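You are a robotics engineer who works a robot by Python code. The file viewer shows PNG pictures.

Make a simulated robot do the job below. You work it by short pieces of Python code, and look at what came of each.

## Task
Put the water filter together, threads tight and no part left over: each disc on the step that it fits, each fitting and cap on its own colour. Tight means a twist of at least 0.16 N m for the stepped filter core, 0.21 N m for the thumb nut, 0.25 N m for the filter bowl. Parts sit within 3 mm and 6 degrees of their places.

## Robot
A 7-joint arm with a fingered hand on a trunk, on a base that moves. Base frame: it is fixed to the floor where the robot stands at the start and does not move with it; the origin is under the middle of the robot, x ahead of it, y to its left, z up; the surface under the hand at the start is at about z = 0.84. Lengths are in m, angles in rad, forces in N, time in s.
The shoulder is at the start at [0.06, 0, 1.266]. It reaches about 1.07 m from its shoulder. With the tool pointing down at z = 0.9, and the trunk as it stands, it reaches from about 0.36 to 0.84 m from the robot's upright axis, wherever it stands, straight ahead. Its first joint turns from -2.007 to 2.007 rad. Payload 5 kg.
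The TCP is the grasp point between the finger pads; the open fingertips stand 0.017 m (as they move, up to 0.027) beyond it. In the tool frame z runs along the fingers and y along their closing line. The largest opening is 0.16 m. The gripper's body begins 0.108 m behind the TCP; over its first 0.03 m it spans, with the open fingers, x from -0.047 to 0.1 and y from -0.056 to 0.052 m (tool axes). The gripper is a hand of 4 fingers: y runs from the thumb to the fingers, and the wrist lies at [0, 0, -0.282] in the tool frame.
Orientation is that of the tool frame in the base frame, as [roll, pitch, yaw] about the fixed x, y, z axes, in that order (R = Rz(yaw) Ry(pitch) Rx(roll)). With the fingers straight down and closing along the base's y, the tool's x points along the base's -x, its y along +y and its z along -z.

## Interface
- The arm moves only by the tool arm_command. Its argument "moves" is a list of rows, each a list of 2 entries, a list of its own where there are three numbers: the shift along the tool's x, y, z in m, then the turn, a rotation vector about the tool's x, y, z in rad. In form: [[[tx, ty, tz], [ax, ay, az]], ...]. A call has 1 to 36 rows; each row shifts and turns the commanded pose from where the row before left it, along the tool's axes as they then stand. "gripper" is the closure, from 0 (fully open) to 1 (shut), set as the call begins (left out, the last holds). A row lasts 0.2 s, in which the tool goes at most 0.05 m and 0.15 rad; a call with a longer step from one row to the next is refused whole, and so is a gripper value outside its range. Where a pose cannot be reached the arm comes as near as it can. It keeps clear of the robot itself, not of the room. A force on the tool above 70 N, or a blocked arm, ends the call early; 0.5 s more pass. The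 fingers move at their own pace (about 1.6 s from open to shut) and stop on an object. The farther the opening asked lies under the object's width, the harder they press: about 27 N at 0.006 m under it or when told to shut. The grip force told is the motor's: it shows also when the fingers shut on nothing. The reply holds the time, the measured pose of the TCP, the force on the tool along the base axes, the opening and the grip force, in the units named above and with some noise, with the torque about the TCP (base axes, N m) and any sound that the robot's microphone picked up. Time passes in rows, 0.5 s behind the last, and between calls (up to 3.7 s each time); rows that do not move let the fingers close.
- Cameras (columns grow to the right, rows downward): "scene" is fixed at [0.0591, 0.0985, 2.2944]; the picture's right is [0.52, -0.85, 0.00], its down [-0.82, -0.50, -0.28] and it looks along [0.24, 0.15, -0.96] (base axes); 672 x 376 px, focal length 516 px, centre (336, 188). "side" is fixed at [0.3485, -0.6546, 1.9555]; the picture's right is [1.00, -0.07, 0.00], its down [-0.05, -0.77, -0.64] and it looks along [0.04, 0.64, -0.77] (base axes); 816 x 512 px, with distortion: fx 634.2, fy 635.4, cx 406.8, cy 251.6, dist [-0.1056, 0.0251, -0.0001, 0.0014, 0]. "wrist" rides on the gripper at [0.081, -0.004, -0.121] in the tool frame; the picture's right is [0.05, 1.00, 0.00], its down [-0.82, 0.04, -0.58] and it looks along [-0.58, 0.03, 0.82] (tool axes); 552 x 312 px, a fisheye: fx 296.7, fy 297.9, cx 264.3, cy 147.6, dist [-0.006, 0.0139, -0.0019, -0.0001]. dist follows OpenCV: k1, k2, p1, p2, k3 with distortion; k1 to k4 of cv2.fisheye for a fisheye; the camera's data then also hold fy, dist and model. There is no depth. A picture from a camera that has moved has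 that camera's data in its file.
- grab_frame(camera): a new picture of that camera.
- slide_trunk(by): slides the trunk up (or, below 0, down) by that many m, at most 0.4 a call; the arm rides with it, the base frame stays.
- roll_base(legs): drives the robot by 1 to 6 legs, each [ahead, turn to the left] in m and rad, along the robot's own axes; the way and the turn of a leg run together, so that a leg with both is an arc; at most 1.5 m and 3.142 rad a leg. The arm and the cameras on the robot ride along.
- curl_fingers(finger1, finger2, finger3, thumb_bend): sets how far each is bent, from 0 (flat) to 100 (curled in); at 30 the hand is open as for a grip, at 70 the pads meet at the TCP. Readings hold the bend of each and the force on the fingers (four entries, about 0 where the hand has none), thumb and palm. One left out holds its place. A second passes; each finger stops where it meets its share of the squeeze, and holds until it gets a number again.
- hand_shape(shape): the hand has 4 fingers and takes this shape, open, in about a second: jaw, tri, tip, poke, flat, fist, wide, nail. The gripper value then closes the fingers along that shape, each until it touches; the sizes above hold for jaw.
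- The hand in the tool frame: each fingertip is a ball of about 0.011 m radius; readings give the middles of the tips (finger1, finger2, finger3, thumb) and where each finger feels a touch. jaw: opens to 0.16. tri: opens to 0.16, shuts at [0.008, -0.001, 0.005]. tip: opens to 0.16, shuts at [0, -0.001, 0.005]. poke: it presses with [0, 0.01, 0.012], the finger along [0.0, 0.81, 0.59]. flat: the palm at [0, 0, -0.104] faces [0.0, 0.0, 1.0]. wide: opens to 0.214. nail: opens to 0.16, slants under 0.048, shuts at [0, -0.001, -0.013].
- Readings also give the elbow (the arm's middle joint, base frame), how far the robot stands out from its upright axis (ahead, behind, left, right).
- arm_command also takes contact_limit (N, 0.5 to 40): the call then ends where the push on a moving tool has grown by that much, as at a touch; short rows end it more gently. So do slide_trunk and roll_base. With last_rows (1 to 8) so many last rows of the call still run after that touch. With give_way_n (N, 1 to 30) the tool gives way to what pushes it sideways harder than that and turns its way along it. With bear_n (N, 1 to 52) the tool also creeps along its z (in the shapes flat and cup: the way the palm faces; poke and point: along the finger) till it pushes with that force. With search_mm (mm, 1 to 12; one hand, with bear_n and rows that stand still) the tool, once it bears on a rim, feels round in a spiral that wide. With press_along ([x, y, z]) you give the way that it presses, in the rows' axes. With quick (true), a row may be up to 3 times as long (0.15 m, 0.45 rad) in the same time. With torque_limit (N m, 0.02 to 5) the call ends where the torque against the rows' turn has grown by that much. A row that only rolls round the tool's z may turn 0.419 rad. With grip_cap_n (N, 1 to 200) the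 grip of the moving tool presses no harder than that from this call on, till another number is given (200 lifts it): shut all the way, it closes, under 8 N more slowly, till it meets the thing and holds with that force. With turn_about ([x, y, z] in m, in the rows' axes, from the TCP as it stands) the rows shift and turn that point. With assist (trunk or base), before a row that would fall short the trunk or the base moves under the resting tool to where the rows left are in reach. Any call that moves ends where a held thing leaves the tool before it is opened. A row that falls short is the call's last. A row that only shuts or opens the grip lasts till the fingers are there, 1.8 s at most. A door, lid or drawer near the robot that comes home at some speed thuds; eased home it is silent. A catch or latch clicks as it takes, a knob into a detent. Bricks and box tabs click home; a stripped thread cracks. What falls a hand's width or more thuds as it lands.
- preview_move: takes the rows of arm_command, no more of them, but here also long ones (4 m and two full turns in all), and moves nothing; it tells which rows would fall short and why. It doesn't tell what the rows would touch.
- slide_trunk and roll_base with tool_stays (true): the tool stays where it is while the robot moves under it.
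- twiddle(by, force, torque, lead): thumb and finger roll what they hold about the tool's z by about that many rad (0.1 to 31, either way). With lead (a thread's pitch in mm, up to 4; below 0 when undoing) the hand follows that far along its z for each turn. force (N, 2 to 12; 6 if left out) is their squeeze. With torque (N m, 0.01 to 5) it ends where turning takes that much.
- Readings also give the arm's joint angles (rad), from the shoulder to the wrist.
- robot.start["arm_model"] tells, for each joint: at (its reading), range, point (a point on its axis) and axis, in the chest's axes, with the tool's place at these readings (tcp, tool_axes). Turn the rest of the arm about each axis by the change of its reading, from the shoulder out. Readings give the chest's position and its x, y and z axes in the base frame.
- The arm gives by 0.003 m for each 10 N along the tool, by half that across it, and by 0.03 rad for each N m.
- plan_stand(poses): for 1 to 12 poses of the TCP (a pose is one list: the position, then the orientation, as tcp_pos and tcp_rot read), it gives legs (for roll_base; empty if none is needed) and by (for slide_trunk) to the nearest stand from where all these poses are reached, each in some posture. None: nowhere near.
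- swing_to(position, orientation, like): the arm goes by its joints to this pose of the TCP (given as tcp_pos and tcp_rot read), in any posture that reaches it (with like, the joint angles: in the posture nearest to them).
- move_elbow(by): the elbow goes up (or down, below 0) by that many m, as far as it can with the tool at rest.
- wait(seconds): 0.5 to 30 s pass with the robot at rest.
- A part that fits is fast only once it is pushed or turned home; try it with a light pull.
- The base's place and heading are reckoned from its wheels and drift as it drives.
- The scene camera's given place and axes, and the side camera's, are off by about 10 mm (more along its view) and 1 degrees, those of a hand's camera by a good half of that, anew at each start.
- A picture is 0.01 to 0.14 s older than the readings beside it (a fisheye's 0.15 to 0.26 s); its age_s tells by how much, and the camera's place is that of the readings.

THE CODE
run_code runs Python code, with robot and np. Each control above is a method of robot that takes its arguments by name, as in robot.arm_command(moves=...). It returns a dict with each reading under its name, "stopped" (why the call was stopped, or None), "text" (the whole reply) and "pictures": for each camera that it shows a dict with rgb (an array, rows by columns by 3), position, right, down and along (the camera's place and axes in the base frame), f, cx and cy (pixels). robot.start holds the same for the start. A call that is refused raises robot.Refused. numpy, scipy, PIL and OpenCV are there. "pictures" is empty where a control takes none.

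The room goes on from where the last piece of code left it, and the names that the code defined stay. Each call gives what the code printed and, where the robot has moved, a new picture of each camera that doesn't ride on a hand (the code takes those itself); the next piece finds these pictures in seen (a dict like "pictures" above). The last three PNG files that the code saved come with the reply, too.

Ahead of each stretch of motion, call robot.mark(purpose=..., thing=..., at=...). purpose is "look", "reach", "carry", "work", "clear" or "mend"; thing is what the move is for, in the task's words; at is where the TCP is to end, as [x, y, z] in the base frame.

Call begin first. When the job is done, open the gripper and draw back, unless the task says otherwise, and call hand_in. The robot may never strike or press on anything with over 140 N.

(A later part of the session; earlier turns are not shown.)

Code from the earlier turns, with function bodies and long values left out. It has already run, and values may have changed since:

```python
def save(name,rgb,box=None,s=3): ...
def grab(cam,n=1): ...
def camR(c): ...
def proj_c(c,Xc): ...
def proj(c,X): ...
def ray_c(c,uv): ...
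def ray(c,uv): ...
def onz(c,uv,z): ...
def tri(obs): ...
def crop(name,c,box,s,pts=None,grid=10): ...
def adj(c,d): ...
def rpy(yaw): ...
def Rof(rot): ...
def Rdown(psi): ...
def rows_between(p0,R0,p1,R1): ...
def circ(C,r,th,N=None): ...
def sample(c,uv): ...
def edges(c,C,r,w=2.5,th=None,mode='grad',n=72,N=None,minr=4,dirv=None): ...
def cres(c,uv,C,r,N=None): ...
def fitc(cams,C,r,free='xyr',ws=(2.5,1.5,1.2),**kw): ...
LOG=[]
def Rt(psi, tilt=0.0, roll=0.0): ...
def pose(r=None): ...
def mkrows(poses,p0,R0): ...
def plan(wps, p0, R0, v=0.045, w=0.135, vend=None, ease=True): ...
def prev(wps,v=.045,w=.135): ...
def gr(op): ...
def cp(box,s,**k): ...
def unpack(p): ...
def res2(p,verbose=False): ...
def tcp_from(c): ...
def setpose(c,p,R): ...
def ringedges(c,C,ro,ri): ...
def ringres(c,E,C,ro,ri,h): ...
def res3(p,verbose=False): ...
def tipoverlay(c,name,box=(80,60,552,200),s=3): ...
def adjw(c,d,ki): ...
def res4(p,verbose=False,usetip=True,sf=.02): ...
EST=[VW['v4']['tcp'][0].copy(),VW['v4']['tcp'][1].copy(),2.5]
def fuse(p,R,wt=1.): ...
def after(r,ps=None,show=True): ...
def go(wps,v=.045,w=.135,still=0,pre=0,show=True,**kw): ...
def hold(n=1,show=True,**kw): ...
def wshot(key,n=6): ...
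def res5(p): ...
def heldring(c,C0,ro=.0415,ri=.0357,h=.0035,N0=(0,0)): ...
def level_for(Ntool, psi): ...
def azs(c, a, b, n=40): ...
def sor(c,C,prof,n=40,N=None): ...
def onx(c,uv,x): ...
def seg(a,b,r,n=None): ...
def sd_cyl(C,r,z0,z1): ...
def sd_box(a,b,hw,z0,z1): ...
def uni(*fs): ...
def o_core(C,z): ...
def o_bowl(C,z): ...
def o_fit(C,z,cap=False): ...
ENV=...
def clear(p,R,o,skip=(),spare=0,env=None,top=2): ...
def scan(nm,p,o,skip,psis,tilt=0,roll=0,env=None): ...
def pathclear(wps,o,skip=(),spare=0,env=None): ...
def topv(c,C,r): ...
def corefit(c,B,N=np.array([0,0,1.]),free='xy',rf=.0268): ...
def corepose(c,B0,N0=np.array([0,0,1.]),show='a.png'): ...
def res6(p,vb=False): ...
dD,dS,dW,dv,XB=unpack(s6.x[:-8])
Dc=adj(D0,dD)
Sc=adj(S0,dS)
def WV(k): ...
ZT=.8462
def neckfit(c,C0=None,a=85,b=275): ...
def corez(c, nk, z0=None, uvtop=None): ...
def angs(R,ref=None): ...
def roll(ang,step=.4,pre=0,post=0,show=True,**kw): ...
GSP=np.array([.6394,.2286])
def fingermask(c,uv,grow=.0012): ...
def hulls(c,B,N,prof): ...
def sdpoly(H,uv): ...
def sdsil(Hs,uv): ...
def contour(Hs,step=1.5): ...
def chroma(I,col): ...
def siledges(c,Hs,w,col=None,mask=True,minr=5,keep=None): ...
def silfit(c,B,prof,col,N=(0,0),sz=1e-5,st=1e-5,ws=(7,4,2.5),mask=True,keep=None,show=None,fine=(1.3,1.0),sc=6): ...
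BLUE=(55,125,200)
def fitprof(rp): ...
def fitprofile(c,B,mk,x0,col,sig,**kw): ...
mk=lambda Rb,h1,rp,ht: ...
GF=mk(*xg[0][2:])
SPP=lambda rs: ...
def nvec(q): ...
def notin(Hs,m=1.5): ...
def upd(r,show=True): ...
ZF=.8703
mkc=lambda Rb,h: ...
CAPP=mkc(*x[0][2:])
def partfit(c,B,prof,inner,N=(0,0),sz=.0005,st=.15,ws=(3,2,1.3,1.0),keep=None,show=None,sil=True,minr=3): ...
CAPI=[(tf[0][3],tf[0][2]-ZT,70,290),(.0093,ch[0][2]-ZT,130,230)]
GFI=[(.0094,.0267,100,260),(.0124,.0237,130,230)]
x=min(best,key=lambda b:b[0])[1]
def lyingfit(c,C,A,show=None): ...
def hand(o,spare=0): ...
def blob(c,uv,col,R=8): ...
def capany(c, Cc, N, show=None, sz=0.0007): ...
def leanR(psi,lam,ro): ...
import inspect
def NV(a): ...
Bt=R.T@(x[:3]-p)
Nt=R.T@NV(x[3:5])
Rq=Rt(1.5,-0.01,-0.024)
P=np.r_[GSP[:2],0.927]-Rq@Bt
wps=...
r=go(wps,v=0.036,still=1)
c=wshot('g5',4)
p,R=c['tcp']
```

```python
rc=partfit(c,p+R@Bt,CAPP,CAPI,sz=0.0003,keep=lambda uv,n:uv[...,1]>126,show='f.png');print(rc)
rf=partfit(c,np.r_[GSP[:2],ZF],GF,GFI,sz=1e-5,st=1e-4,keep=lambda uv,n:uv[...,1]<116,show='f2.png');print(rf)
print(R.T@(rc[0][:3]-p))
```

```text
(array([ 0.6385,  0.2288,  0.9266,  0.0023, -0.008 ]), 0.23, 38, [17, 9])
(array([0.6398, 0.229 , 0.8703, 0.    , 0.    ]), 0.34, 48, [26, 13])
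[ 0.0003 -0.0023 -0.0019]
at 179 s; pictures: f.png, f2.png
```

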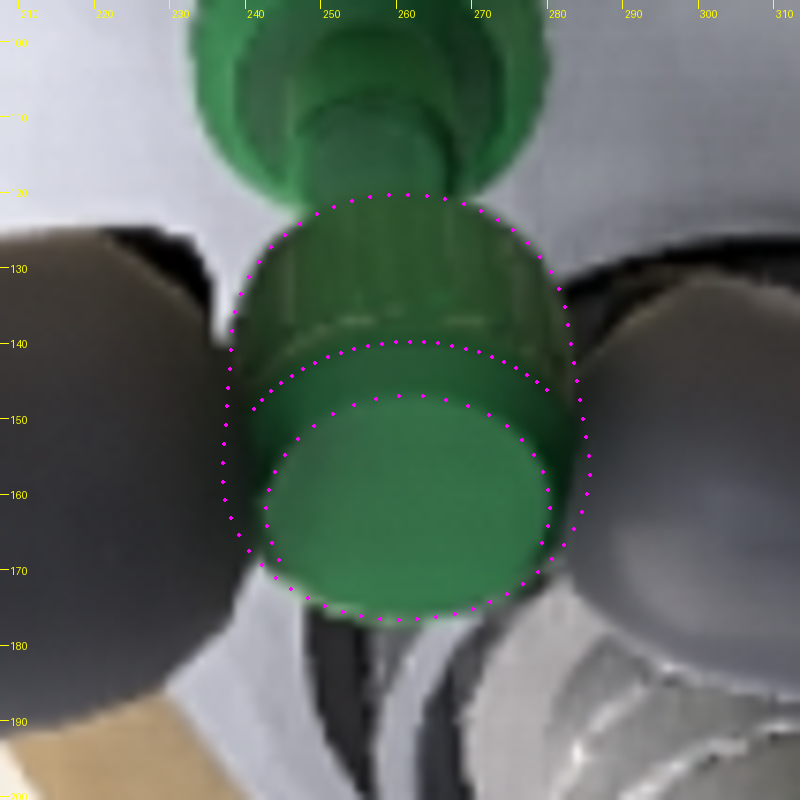

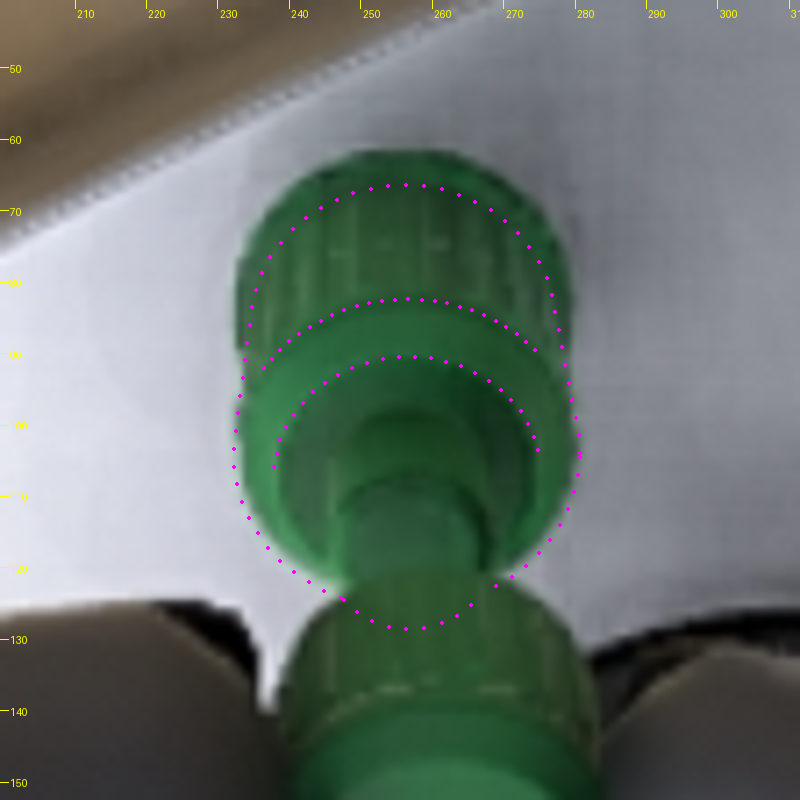

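```python
d=rf[0][:2]-rc[0][:2]
Q=EST[0][:2]+d;print(EST[0],Q)
a=angs(EST[1]);a=(1.5,-0.01,-0.024)
r=go([(Q[0],Q[1],0.914)+a,(Q[0],Q[1],0.892)+a],v=0.004,contact_limit=4)
print([l for l in r['text'].split('\n') if 'finger f' in l or 'touch' in l or 'heard' in l])
c=wshot('g6',3)
crop('w.png',c,(160,40,370,220),5)
```

```text
[0.6362 0.2292 0.9247] [0.6375 0.2294]
t 182.0 stop: stopped in row 10: the force on the tool changed by as much as was asked; the commanded pose now lies on the row's line, as far along as the tool got | pos [0.6381 0.2288 0.8972] psi/tilt [ 1.495 -0.009 -0.022] F [-1.3, 0.4, 2.3] M [0.01, 0.0, 0.02] open 0.0136 grip 5.2
['finger forces: [0.0, 4.8, 0.0, 0.0, 4.4, 0.0]', 'touch: [-, [0.0005, 0.0071, -0.0128], -, [0.0006, -0.01, -0.0137]]']
shot g6 tcp [0.6381 0.2294 0.8968] [ 1.4954 -0.01   -0.0213]
at 182 s; pictures: scene, side, w.png
```

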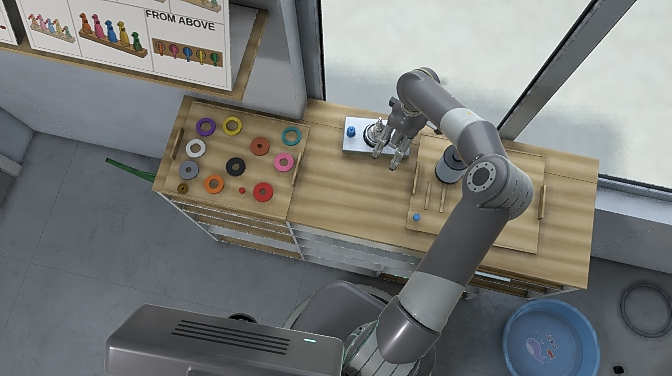

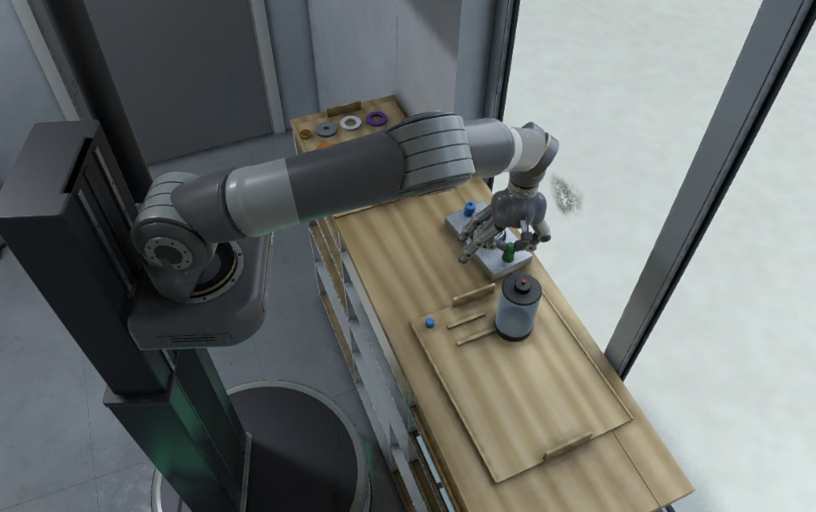

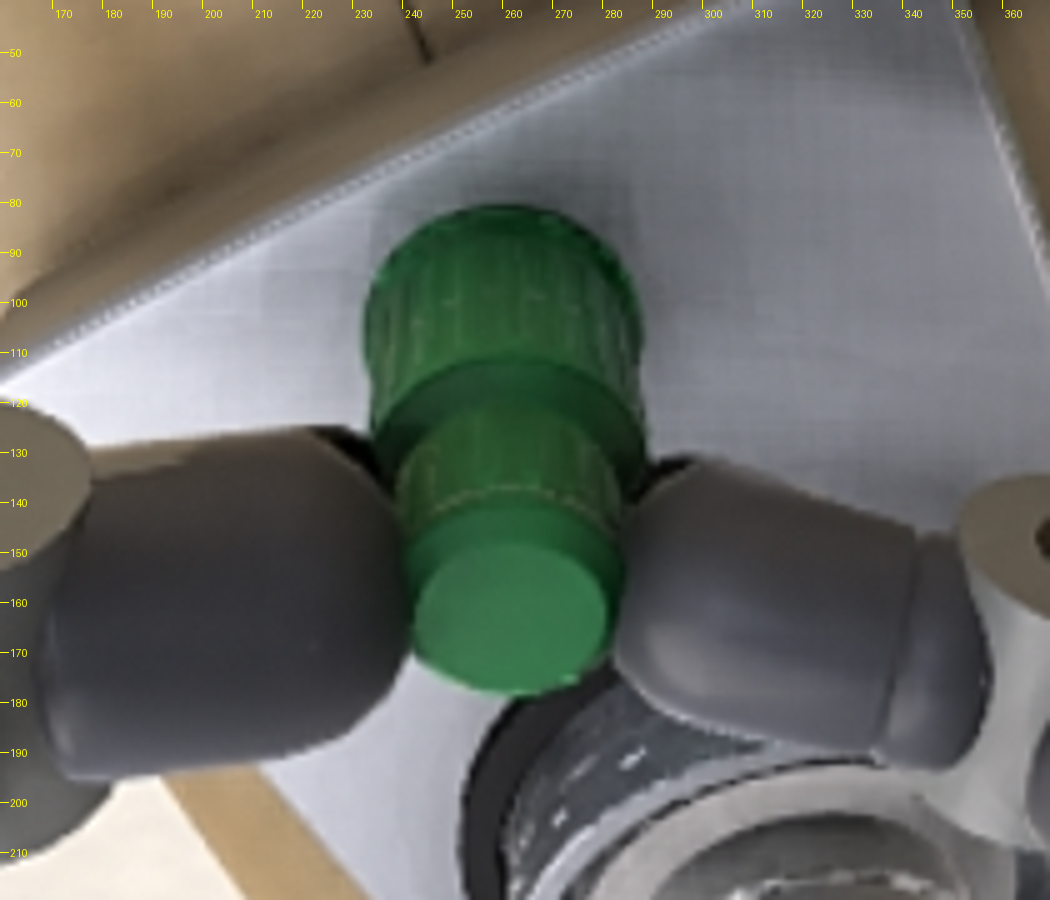

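```python
robot.mark(purpose='work',thing='green cap',at=[0.638,0.229,0.895])
r=after(robot.arm_command(moves=[[[0,0,0.0015],[0,0,0]]]*5,contact_limit=6,grip_cap_n=9))
print(r['text'])
c=wshot('g7',3)
crop('w.png',c,(160,40,370,220),5)
```

```text
t 183.5 stop: stopped in row 5: the force on the tool changed by as much as was asked; the commanded pose now lies on the row's line, as far along as the tool got | pos [0.6374 0.2291 0.8957] psi/tilt [ 1.495 -0.009 -0.022] F [-0.5, 1.3, 3.0] M [-0.01, 0.01, 0.03] open 0.0133 grip 8.4
clock: 183.5
tcp_pos: [0.6374, 0.2291, 0.8957]
tcp_rot: [3.12, -0.009, -1.647]
contact_force: [-0.5, 1.3, 3.0]
moment: [-0.01, 0.01, 0.03]
opening: 0.0133
grasp_force: 8.4
shape: nail
bend: [27.0, 73.0, 27.0, 56.0]
finger forces: [0.0, 7.8, 0.0, 0.0, 7.1, 0.0]
fingertips: [[0.0304, 0.0955, 0.0037], [-0.0009, 0.0153, -0.0122], [-0.0304, 0.0937, 0.0043], [-0.0003, -0.0197, -0.0147]]
touch: [-, [0.0015, 0.0073, -0.0123], -, [0.0015, -0.0108, -0.0148]]
joint angles: [0.12, 1.162, 0.785, 1.457, 2.512, -1.11, 1.318]
elbow: [0.4252, -0.0154, 1.3959]
joints allow a turn about the tool's z of: [1.92, -4.887]
trunk travel left (down, up): [-0.876, 0.114]
robot x, y, heading: [-0.0012, 0.0051, 0.001]
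stands out: [0.728, 0.302, 0.345, 0.345]
chest position: [-0.0001, 0.0007, 1.2658]
chest axes: [[1.0, 0.0, 0.0001], [0.0, 1.0, 0.0], [-0.0001, 0.0, 1.0]]
stopped in row 5: the force on the tool changed by as much as was asked; the commanded pose now lies on the row's line, as far along as the tool got
shot g7 tcp [0.6374 0.2301 0.8954] [ 1.4948 -0.0086 -0.0199]
at 183 s; pictures: scene, side, w.png
```

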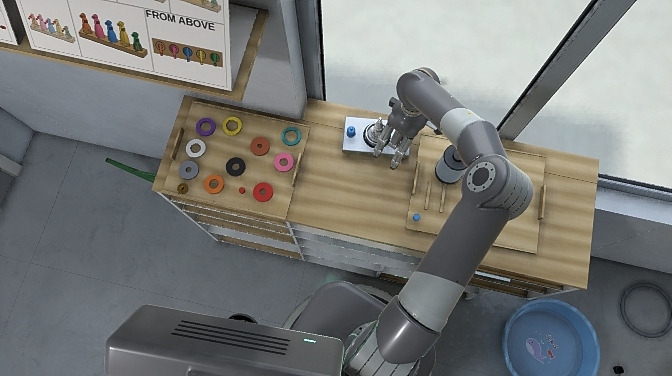

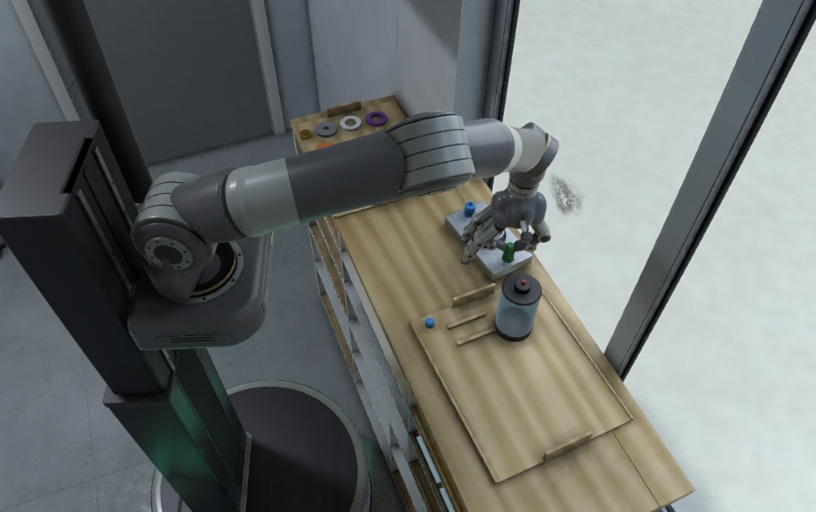

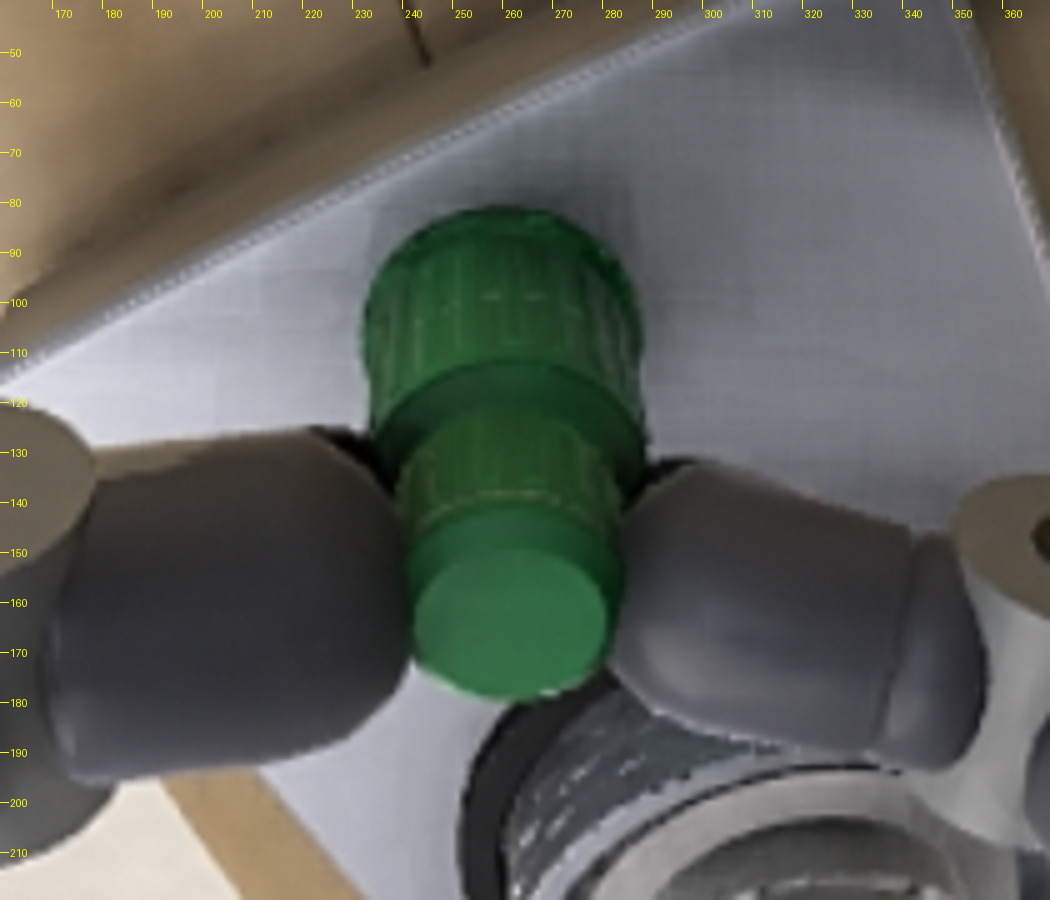

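```python
p,R=c['tcp']
rf=partfit(c,np.r_[GSP[:2],ZF],GF,[(0.0124, 0.0237, 130, 230)],sz=1e-5,st=1e-4,keep=lambda uv,n:(uv[...,1]<124)&(uv[...,1]>112),show='f2.png');print(rf)
rc=partfit(c,np.r_[rf[0][:2],0.898],CAPP,CAPI,sz=0.002,st=0.02,keep=lambda uv,n:uv[...,1]>150,show='f.png');print(rc)
im=c['rgb'].astype(float)
crop('w.png',dict(c,rgb=np.clip((im/255)**0.6*255*1.2,0,255).astype(np.uint8)),(225,95,297,150),14)
```

```text
(array([ 0.6393,  0.2289,  0.8703, -0.    ,  0.    ]), 0.23, 15, [4])
(array([ 0.639 ,  0.2301,  0.8986,  0.0002, -0.0099]), 0.17, 23, [4, 0])
at 183 s; pictures: f2.png, f.png, w.png
```

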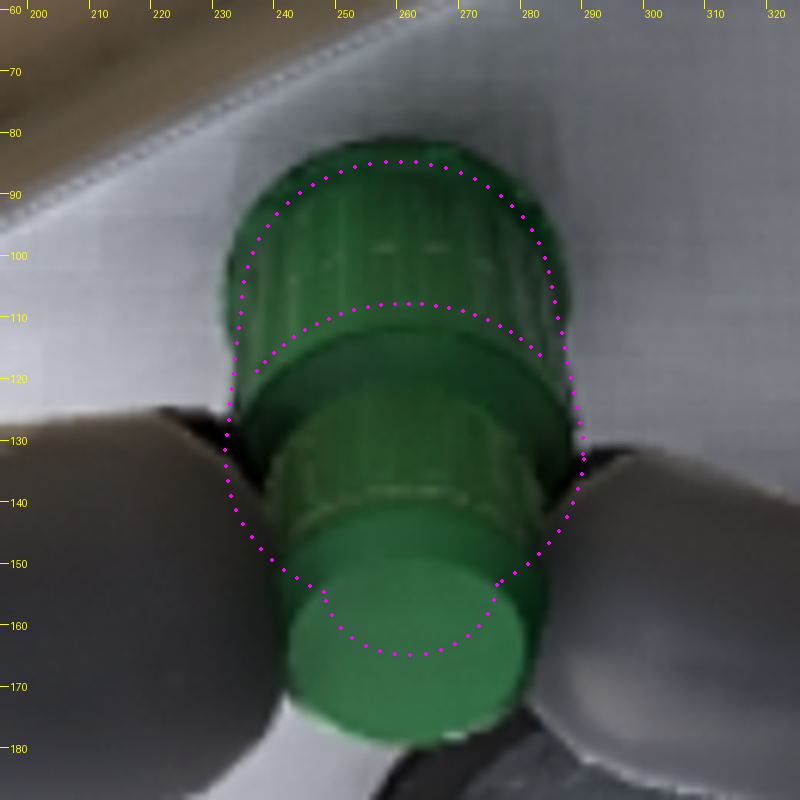

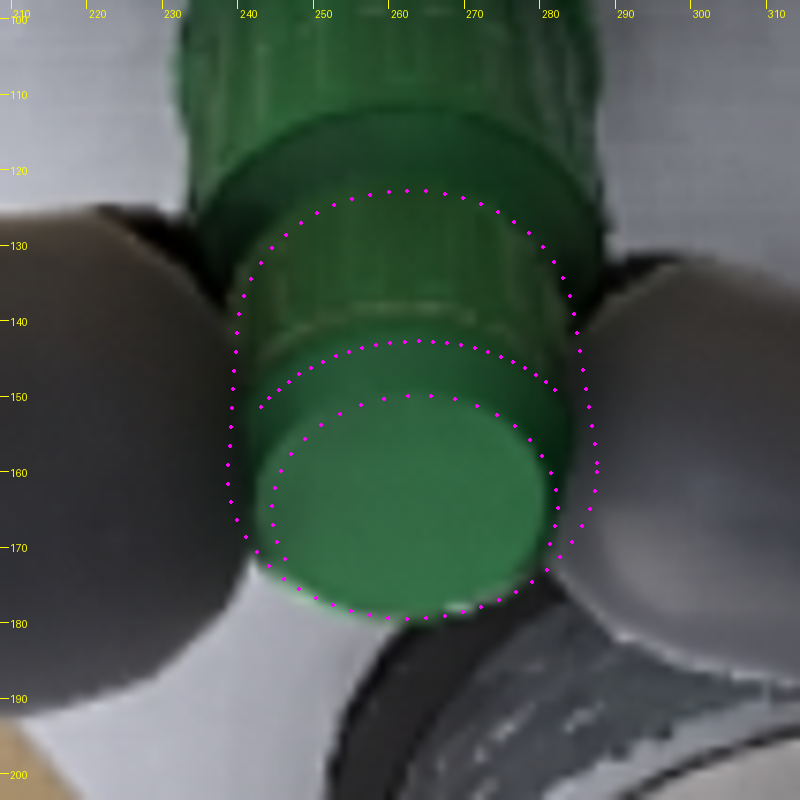

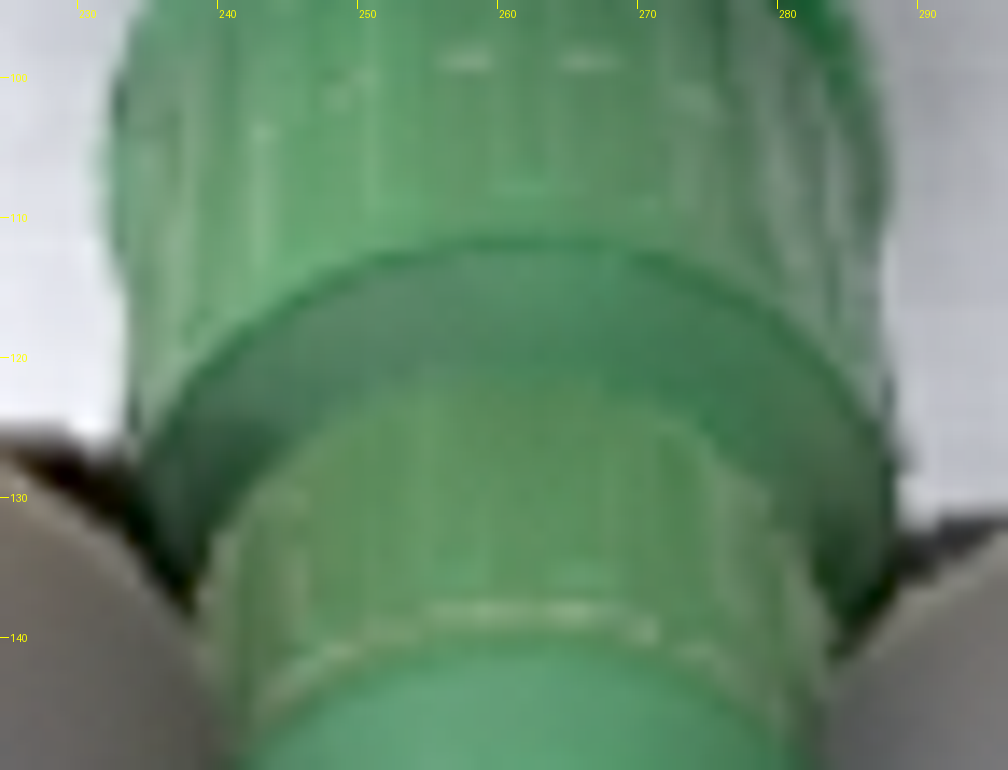

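```python
print(LOG[-3:] if len(LOG) else None) if False else None
r=after(robot.arm_command(moves=[[[0,0,-0.001],[0,0,0]]]*4+[[[0,0,0],[0,0,0]]]*2,contact_limit=7))
print([l for l in r['text'].split('\n') if 'finger f' in l or 'touch' in l or 'heard' in l or 'mean' in l])
c=wshot('g8',3)
crop('w.png',c,(160,40,370,220),5)
```

```text
t 185.1 stop: None | pos [0.6372 0.2298 0.8999] psi/tilt [ 1.495 -0.009 -0.022] F [-0.3, -0.5, 0.3] M [-0.01, -0.02, -0.02] open 0.0125 grip 3.7
['mean force: [0.2, 0.45, -0.07]', 'finger forces: [0.1, 3.7, 0.0, 0.0, 3.8, 0.0]', 'touch: [-, [0.0006, 0.0083, -0.012], -, [0.0007, -0.01, -0.0136]]']
shot g8 tcp [0.6373 0.2298 0.8993] [ 1.4945 -0.0094 -0.0217]
at 185 s; pictures: scene, side, w.png
```

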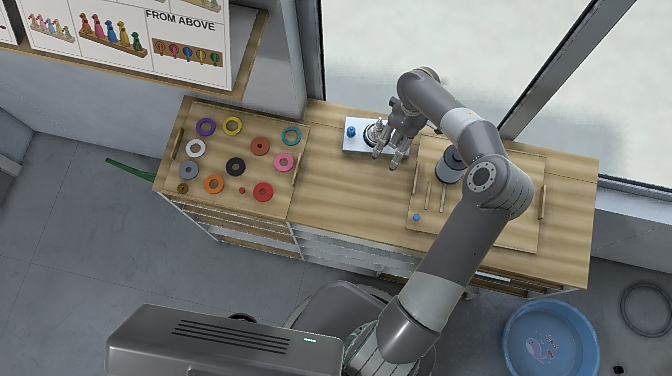

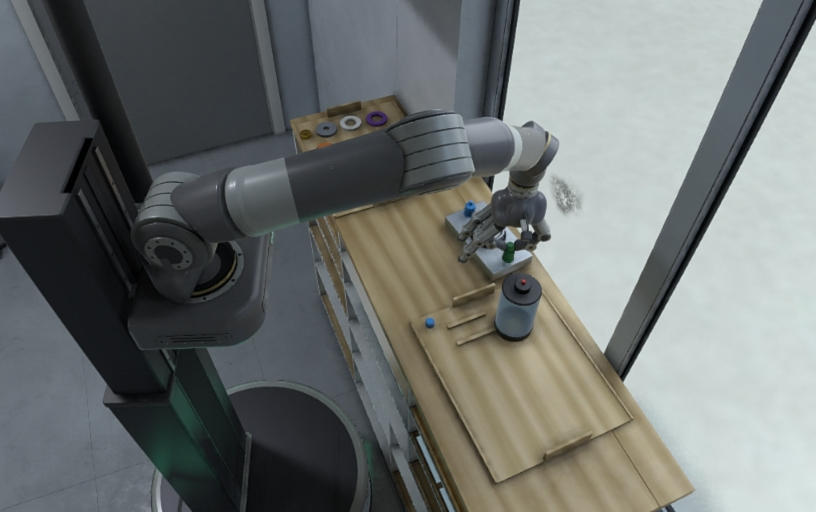

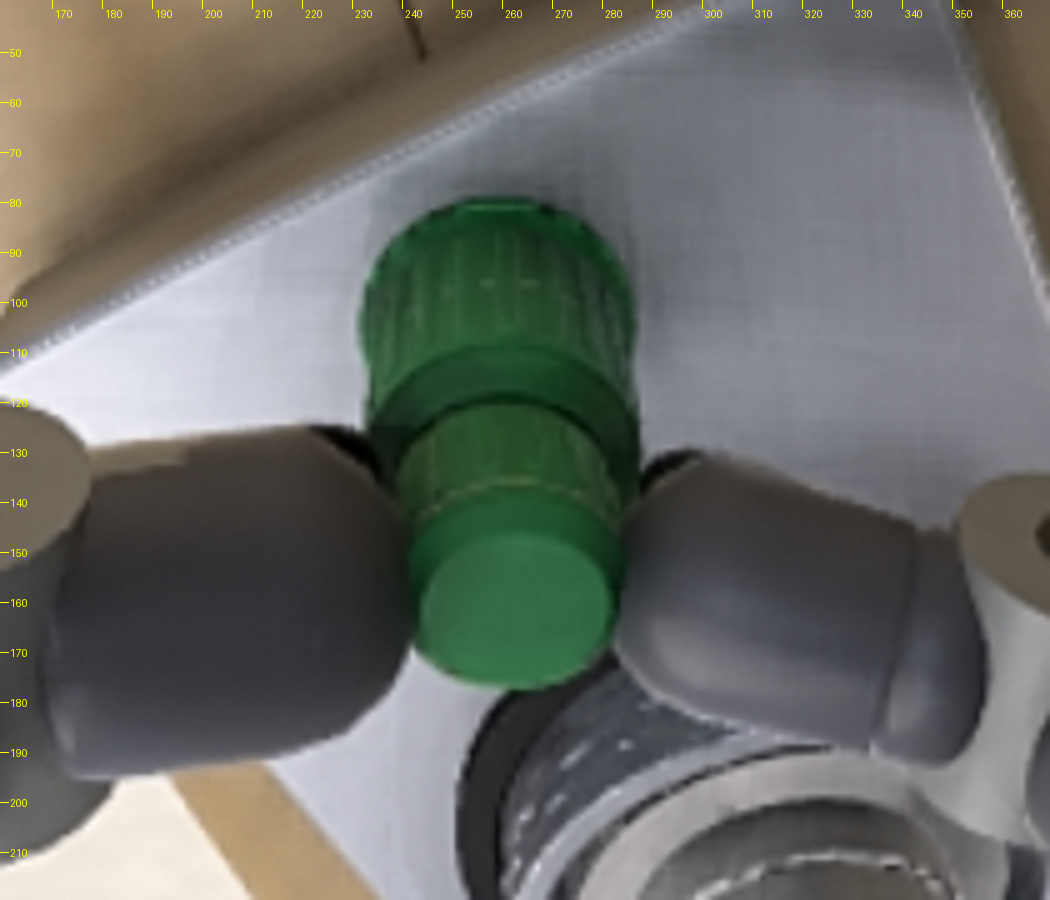

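```python
r=after(robot.arm_command(moves=[[[0,0,0.0015],[0,0,0]]]*12,contact_limit=15,gripper=1,grip_cap_n=22))
print([l for l in r['text'].split('\n') if 'finger' in l or 'touch' in l or 'heard' in l or 'mean' in l])
c=wshot('g9',3)
crop('w.png',c,(160,40,370,220),5)
```

```text
t 187.4 stop: stopped in row 9: the force on the tool changed by as much as was asked; the commanded pose now lies on the row's line, as far along as the tool got | pos [0.6378 0.2323 0.8953] psi/tilt [ 1.495 -0.009 -0.022] F [-0.4, 0.5, 3.0] M [0.0, 0.01, 0.01] open 0.0125 grip 21.7
['finger forces: [0.0, 20.0, 0.1, 0.0, 19.3, 0.0]', 'fingertips: [[0.0299, 0.0949, 0.0045], [0.0001, 0.0154, -0.0134], [-0.0303, 0.0945, 0.005], [-0.0006, -0.0186, -0.0152]]', 'touch: [-, [0.0001, 0.0073, -0.0118], -, [0.0, -0.0101, -0.015]]']
shot g9 tcp [0.6379 0.2316 0.8947] [ 1.4946 -0.0085 -0.021 ]
at 187 s; pictures: scene, side, w.png
```

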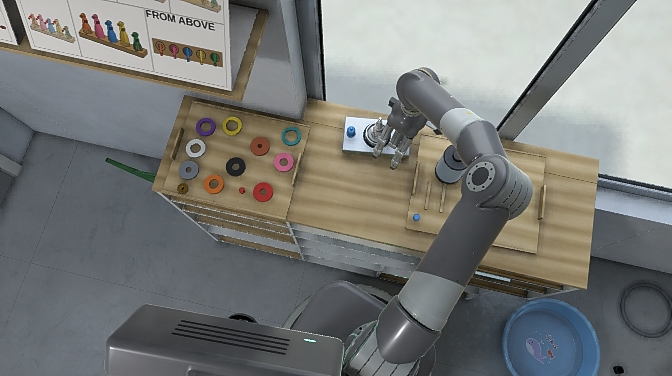

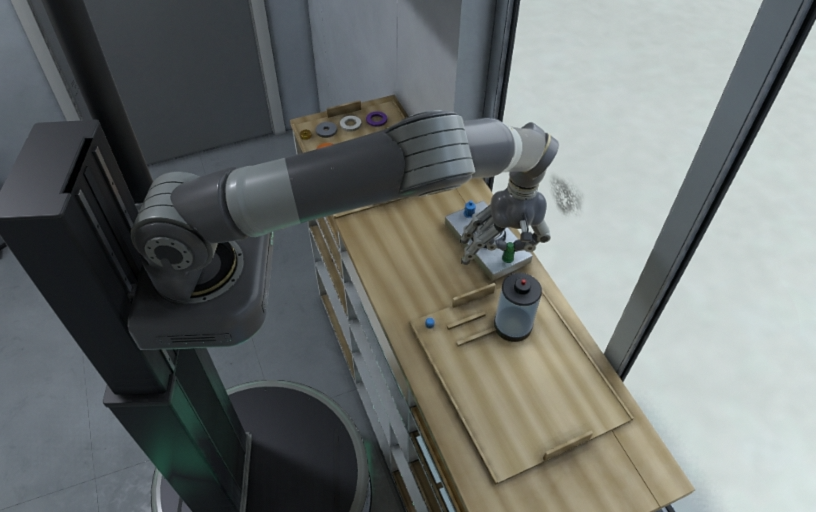

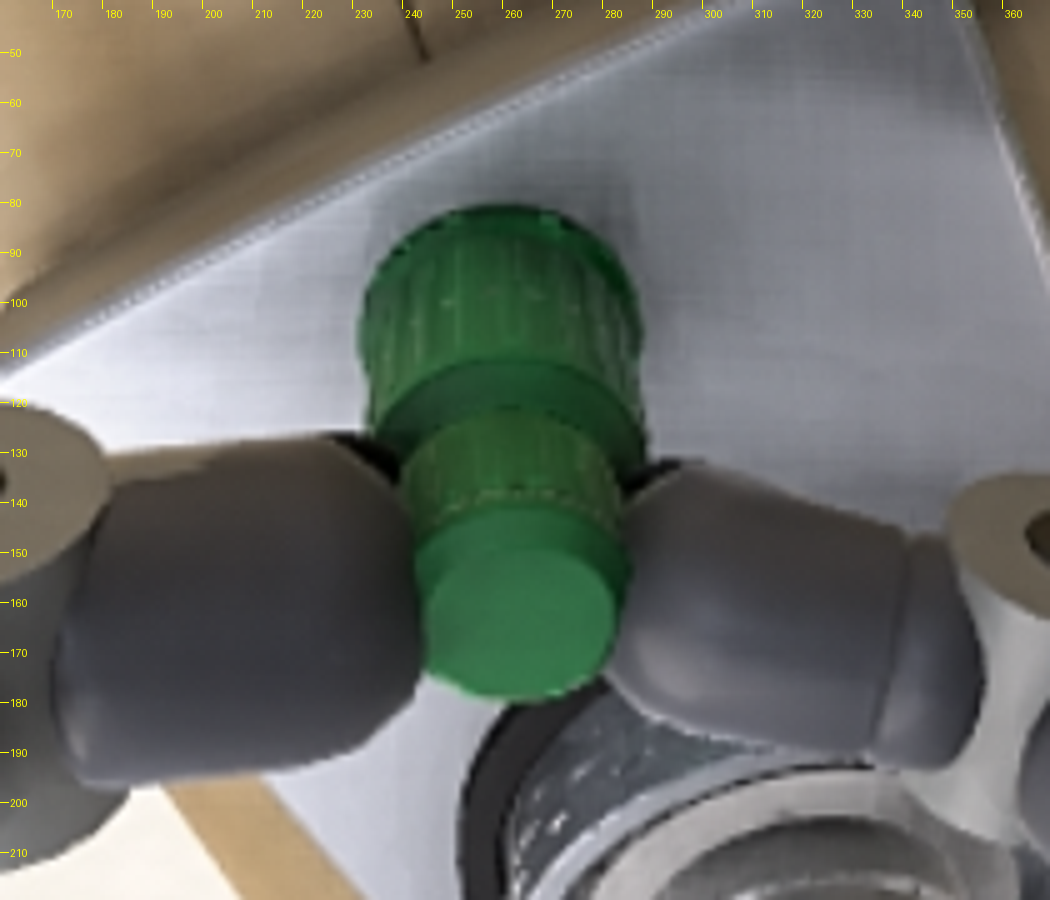

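```python
print(len(LOG),type(LOG[-1]))
def short(e):
    if isinstance(e,dict): return {k:e[k] for k in e if k in('clock','tcp_pos','contact_force','opening','grasp_force','stopped','heard')}
    return str(e)[:300]
for i,e in enumerate(LOG):
    s=e['text'] if isinstance(e,dict) and 'text' in e else str(e)
    if 'heard' in s:
        for j in range(i-2,i+2): print(j,short(LOG[j]))
        print([l for l in s.split('\n') if 'heard' in l]);print()
```

```text
81 <class 'dict'>
40 {'stopped': None, 'clock': 106.1, 'tcp_pos': [0.6606, -0.0698, 0.8703], 'contact_force': [-0.9, 0.6, -0.4], 'opening': 0.0203, 'grasp_force': 24.5}
41 {'stopped': None, 'clock': 109.5, 'tcp_pos': [0.6386, 0.2278, 0.9156], 'contact_force': [-0.4, -0.6, 0.0], 'opening': 0.0203, 'grasp_force': 22.1}
42 {'stopped': "stopped in row 10: the force on the tool changed by as much as was asked; the commanded pose now lies on the row's line, as far along as the tool got", 'clock': 112.2, 'tcp_pos': [0.6409, 0.2283, 0.8944], 'contact_force': [0.3, -0.2, 1.5], 'opening': 0.0203, 'grasp_force': 22.9, 'heard': 'snap'}
43 {'stopped': None, 'clock': 113.3, 'tcp_pos': [0.6394, 0.2278, 0.8948], 'contact_force': [0.3, -0.4, 10.5], 'opening': 0.0204, 'grasp_force': 24.3}
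['heard: snap']

49 {'stopped': None, 'clock': 122.5, 'tcp_pos': [0.6476, -0.0188, 0.8701], 'contact_force': [-0.1, -0.6, 0.7], 'opening': 0.0219, 'grasp_force': 26.9}
50 {'stopped': None, 'clock': 126.8, 'tcp_pos': [0.5699, 0.3712, 0.9134], 'contact_force': [0.2, 0.7, -0.1], 'opening': 0.0218, 'grasp_force': 26.8}
51 {'stopped': "stopped in row 11: the force on the tool changed by as much as was asked; the commanded pose now lies on the row's line, as far along as the tool got", 'clock': 129.6, 'tcp_pos': [0.5714, 0.37, 0.8943], 'contact_force': [-1.1, 1.5, 4.0], 'opening': 0.0218, 'grasp_force': 27.3, 'heard': 'snap'}
52 {'stopped': None, 'clock': 131.5, 'tcp_pos': [0.5715, 0.3702, 0.8941], 'contact_force': [0.5, -0.6, 0.4], 'opening': 0.0339, 'grasp_force': 0.1}
['heard: snap']
at 187 s; pictures: none, as the robot has not moved
```

```python
robot.mark(purpose='work',thing='green cap',at=[0.638,0.230,0.912])
a=(1.495,-0.009,-0.022)
r=go([(0.638,0.2300,0.9),(0.638,0.2295,0.920)+a][1:],v=0.012,pre=1,gripper=gr(.025))
r=go([(0.6385,0.2295,0.897)+a],v=0.003,pre=1,gripper=1,contact_limit=22)
print([l for l in r['text'].split('\n') if 'finger' in l or 'touch' in l or 'heard' in l or 'mean' in l])
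c=wshot('g10',3)
crop('w.png',c,(160,40,370,220),5)
```

```text
t 189.5 stop: None | pos [0.6384 0.2284 0.9196] psi/tilt [ 1.495 -0.009 -0.02 ] F [0.2, -0.3, 0.0] M [0.01, -0.02, 0.02] open 0.0252 grip 0.1
   *** ['heard: snap']
t 193.1 stop: stopped in row 10: the force on the tool changed by as much as was asked; the commanded pose now lies on the row's line, as far along as the tool got | pos [0.6404 0.2285 0.9115] psi/tilt [ 1.495 -0.009 -0.017] F [-1.6, -1.7, 5.2] M [0.05, 0.05, -0.02] open 0.0 grip 21.8
['finger forces: [0.0, 0.0, 0.0, 0.0, 0.0, 0.1]', 'fingertips: [[0.029, 0.0951, 0.0039], [0.0004, 0.0058, -0.0144], [-0.029, 0.097, 0.0041], [-0.0003, -0.0104, -0.014]]']
shot g10 tcp [0.6398 0.2285 0.9106] [ 1.4939 -0.0092 -0.0167]
at 193 s; pictures: scene, side, w.png
```

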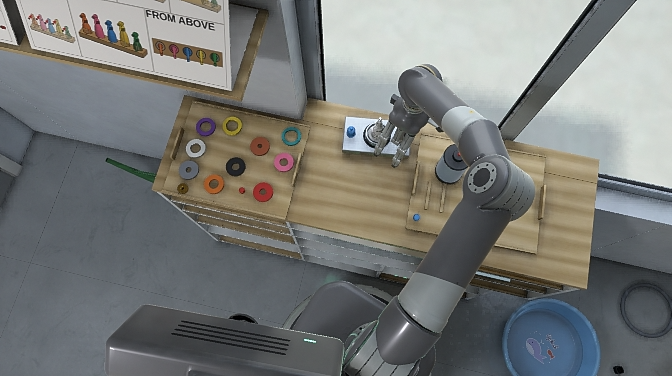

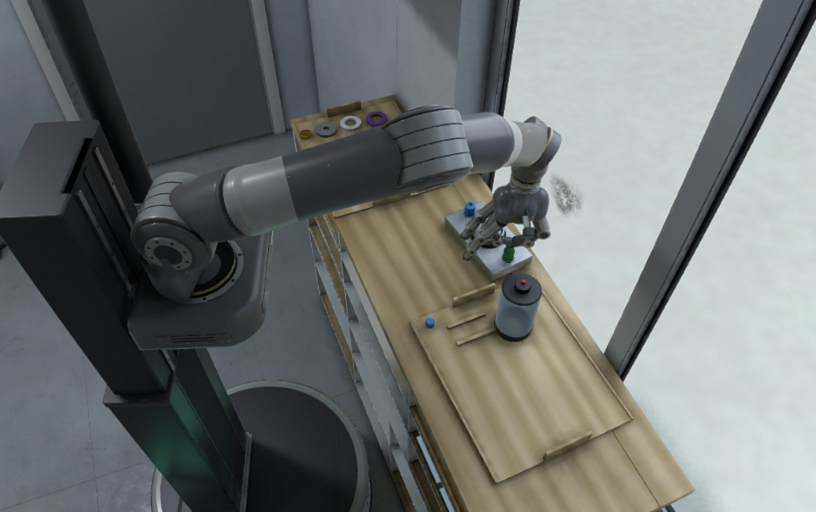

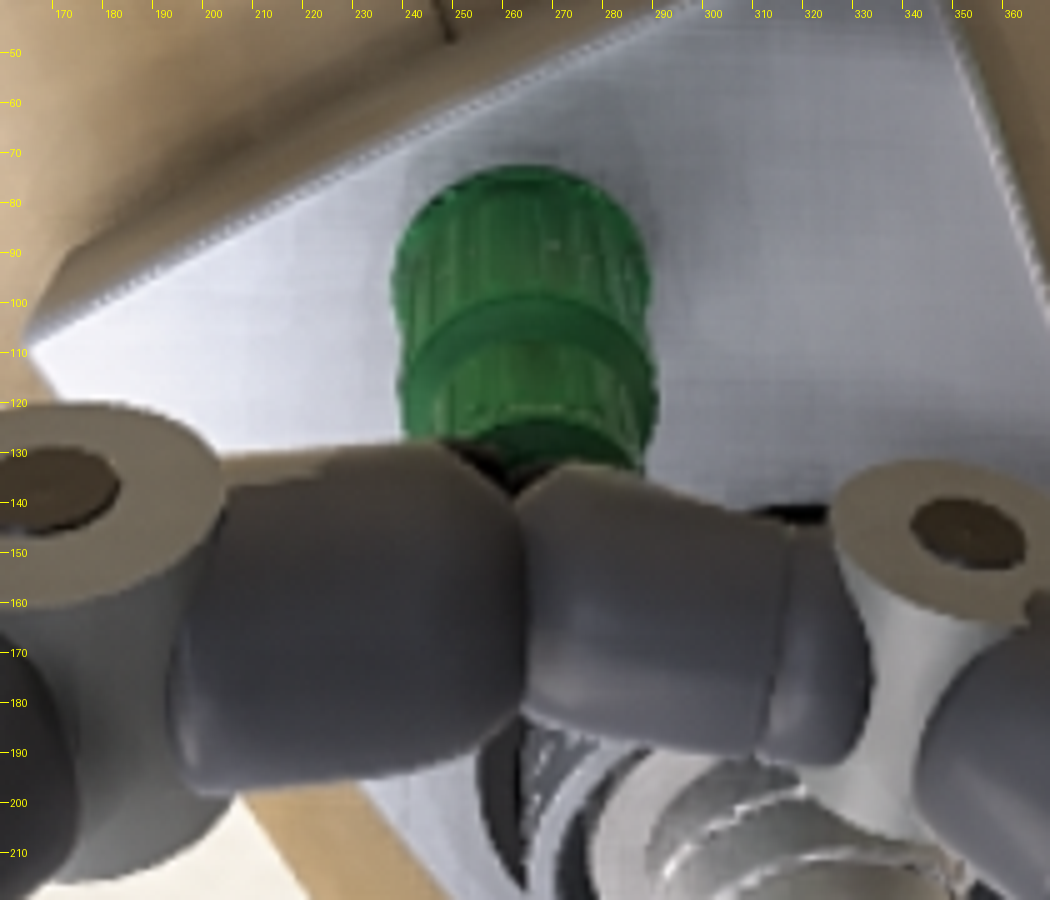

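```python
print([('heard' in e, e['clock']) for e in LOG[-3:]])
s=grab('side',4);t=grab('scene',4)
S=dict(Dc,rgb=s['rgb']);T=dict(Sc,rgb=t['rgb'])
crop('a.png',S,(400,280,520,360),9)
crop('b.png',T,(395,165,465,240),12)
c2=WV('m2');crop('c.png',c2,(300,230,460,312),7)
print(list(XB.keys()) if isinstance(XB,dict) else XB)
```

```text
[(False, 187.4), (True, 189.5), (False, 193.1)]
['A', 'B', 'C', 'Dn', 'bcap', 'bfit', 'black', 'brown', 'bsp', 'core', 'gcap', 'gfit', 'gray', 'gsp', 'nut', 'orange', 'oring', 'pink', 'purple', 'rcap', 'red', 'rpin', 'stud', 'teal', 'white', 'yellow']
at 193 s; pictures: a.png, b.png, c.png
```

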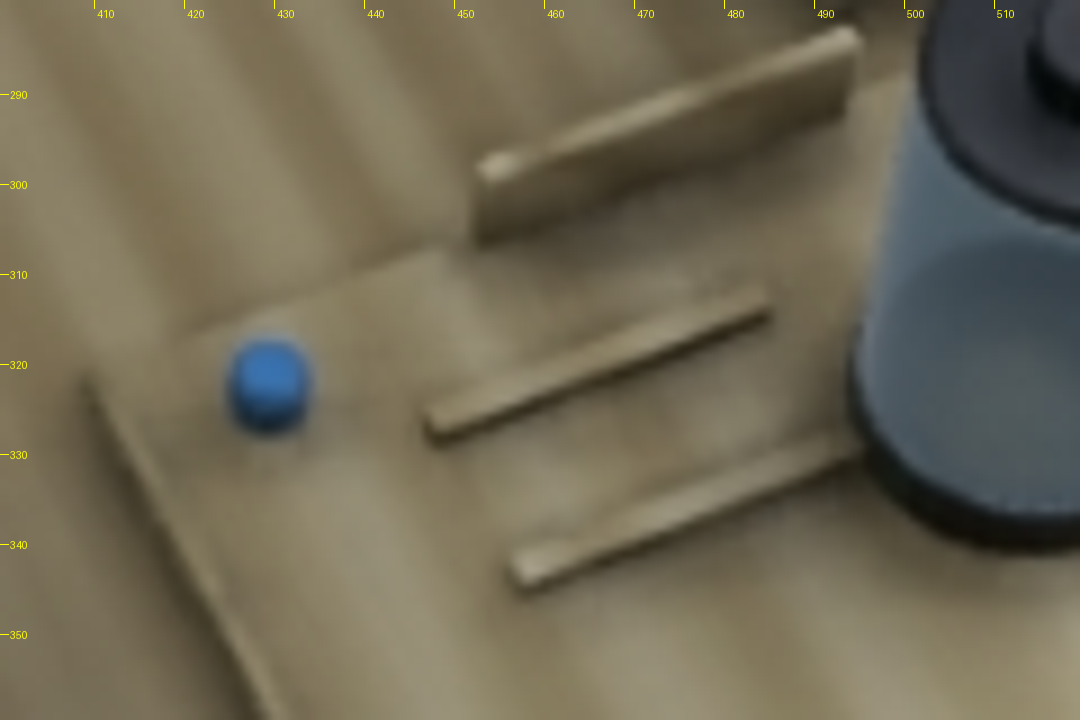

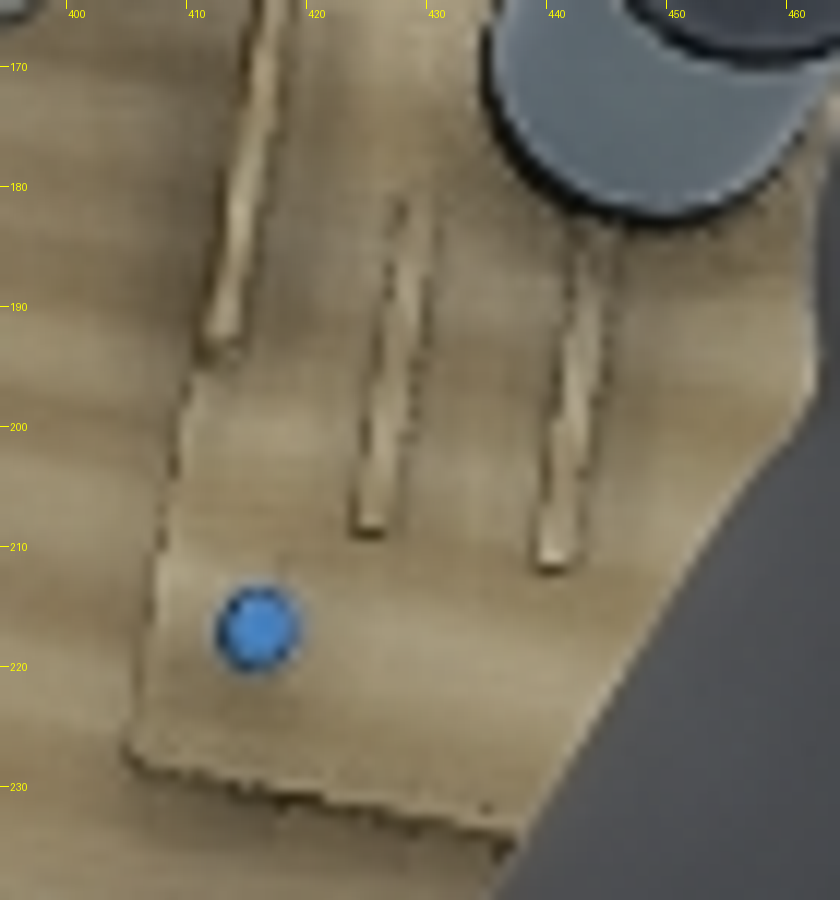

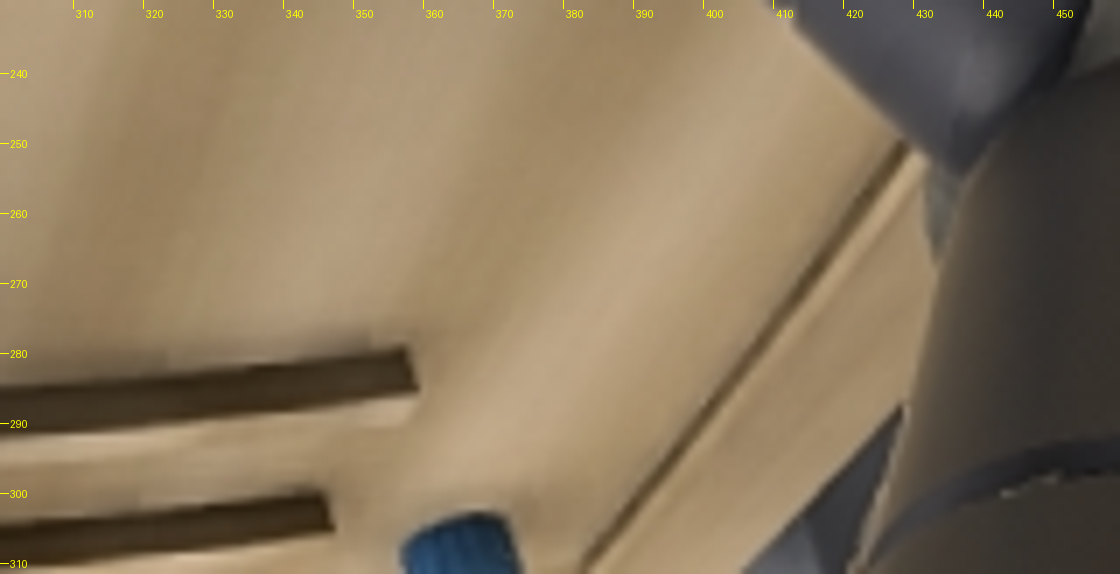

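```python
print(XB['bcap'])
BC=np.r_[onz(S,(429.5,321.3),ZT+.0145)[:2],ZT];print(BC,onz(T,(416,216.7),ZT+.0145))
BC=np.array([0.453,0.0757,ZT])
psi=0.15;Rp=Rt(psi,0,-0.045);P=BC+0.0013*Rp[:,1]
wps=[(0.632,0.226,0.94,1.5,0,-0.02),(0.57,0.205,0.955,1.4,0,-.02),(0.49,0.15,0.945,0.85,0,-.03),(P[0],P[1]+.005,0.905,0.25,0,-.045),(P[0],P[1],0.872,psi,0,-.045)]
print(pathclear(wps,0.033,('floor','gfit'),spare=0))
print(pathclear(wps,0.033,('floor','gfit','glass'),spare=0))
prev(wps)
```

```text
[0.4531 0.0757 0.8615]
[0.4529 0.075  0.8462] [0.4522 0.0759 0.8607]
((8.8, 'th', 'glass'), array([0.639, 0.228, 0.918]))
((19.5, 'f2', 'bcap'), array([0.453, 0.077, 0.872]))
13 every row is in reach
at 193 s; pictures: scene, side
```

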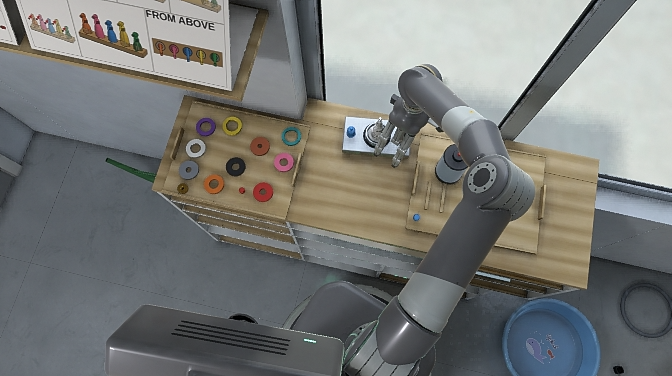

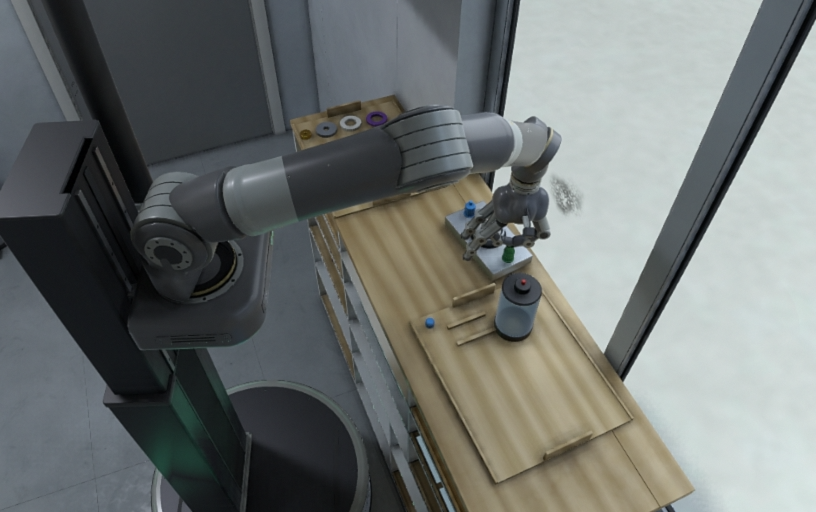

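```python
wps[0]=(0.627,0.225,0.94,1.5,0,-0.02)
robot.mark(purpose='reach',thing='blue cap',at=[float(P[0]),float(P[1]),ZT])
r=go(wps,still=1,gripper=gr(.027))
print(r['joint angles'],r['elbow'])
c=wshot('b1',4)
res=silfit(c,BC,CAPP,BLUE,show='f.png');print(res)
crop('w.png',c,(0,0,552,312),2)
ENV['gcap']=ENV['gfit'] if False else ENV.get('gcap',None)
ENV.pop('gcap')
```

```text
t 196.3 stop: None | pos [0.4517 0.0756 0.8729] psi/tilt [ 0.154 -0.006 -0.049] F [0.2, 0.4, -0.8] M [0.01, -0.01, -0.04] open 0.0273 grip 0.0
[0.148, 0.756, 0.326, 2.225, 2.492, -0.304, 2.299] [0.3503, -0.0283, 1.5224]
shot b1 tcp [0.4515 0.0764 0.8726] [ 0.1533 -0.0065 -0.0483]
(array([ 0.4538,  0.0766,  0.8462,  0.    , -0.    ]), 0.3, 0.1, 93)
at 196 s; pictures: scene, side, f.png, w.png
```

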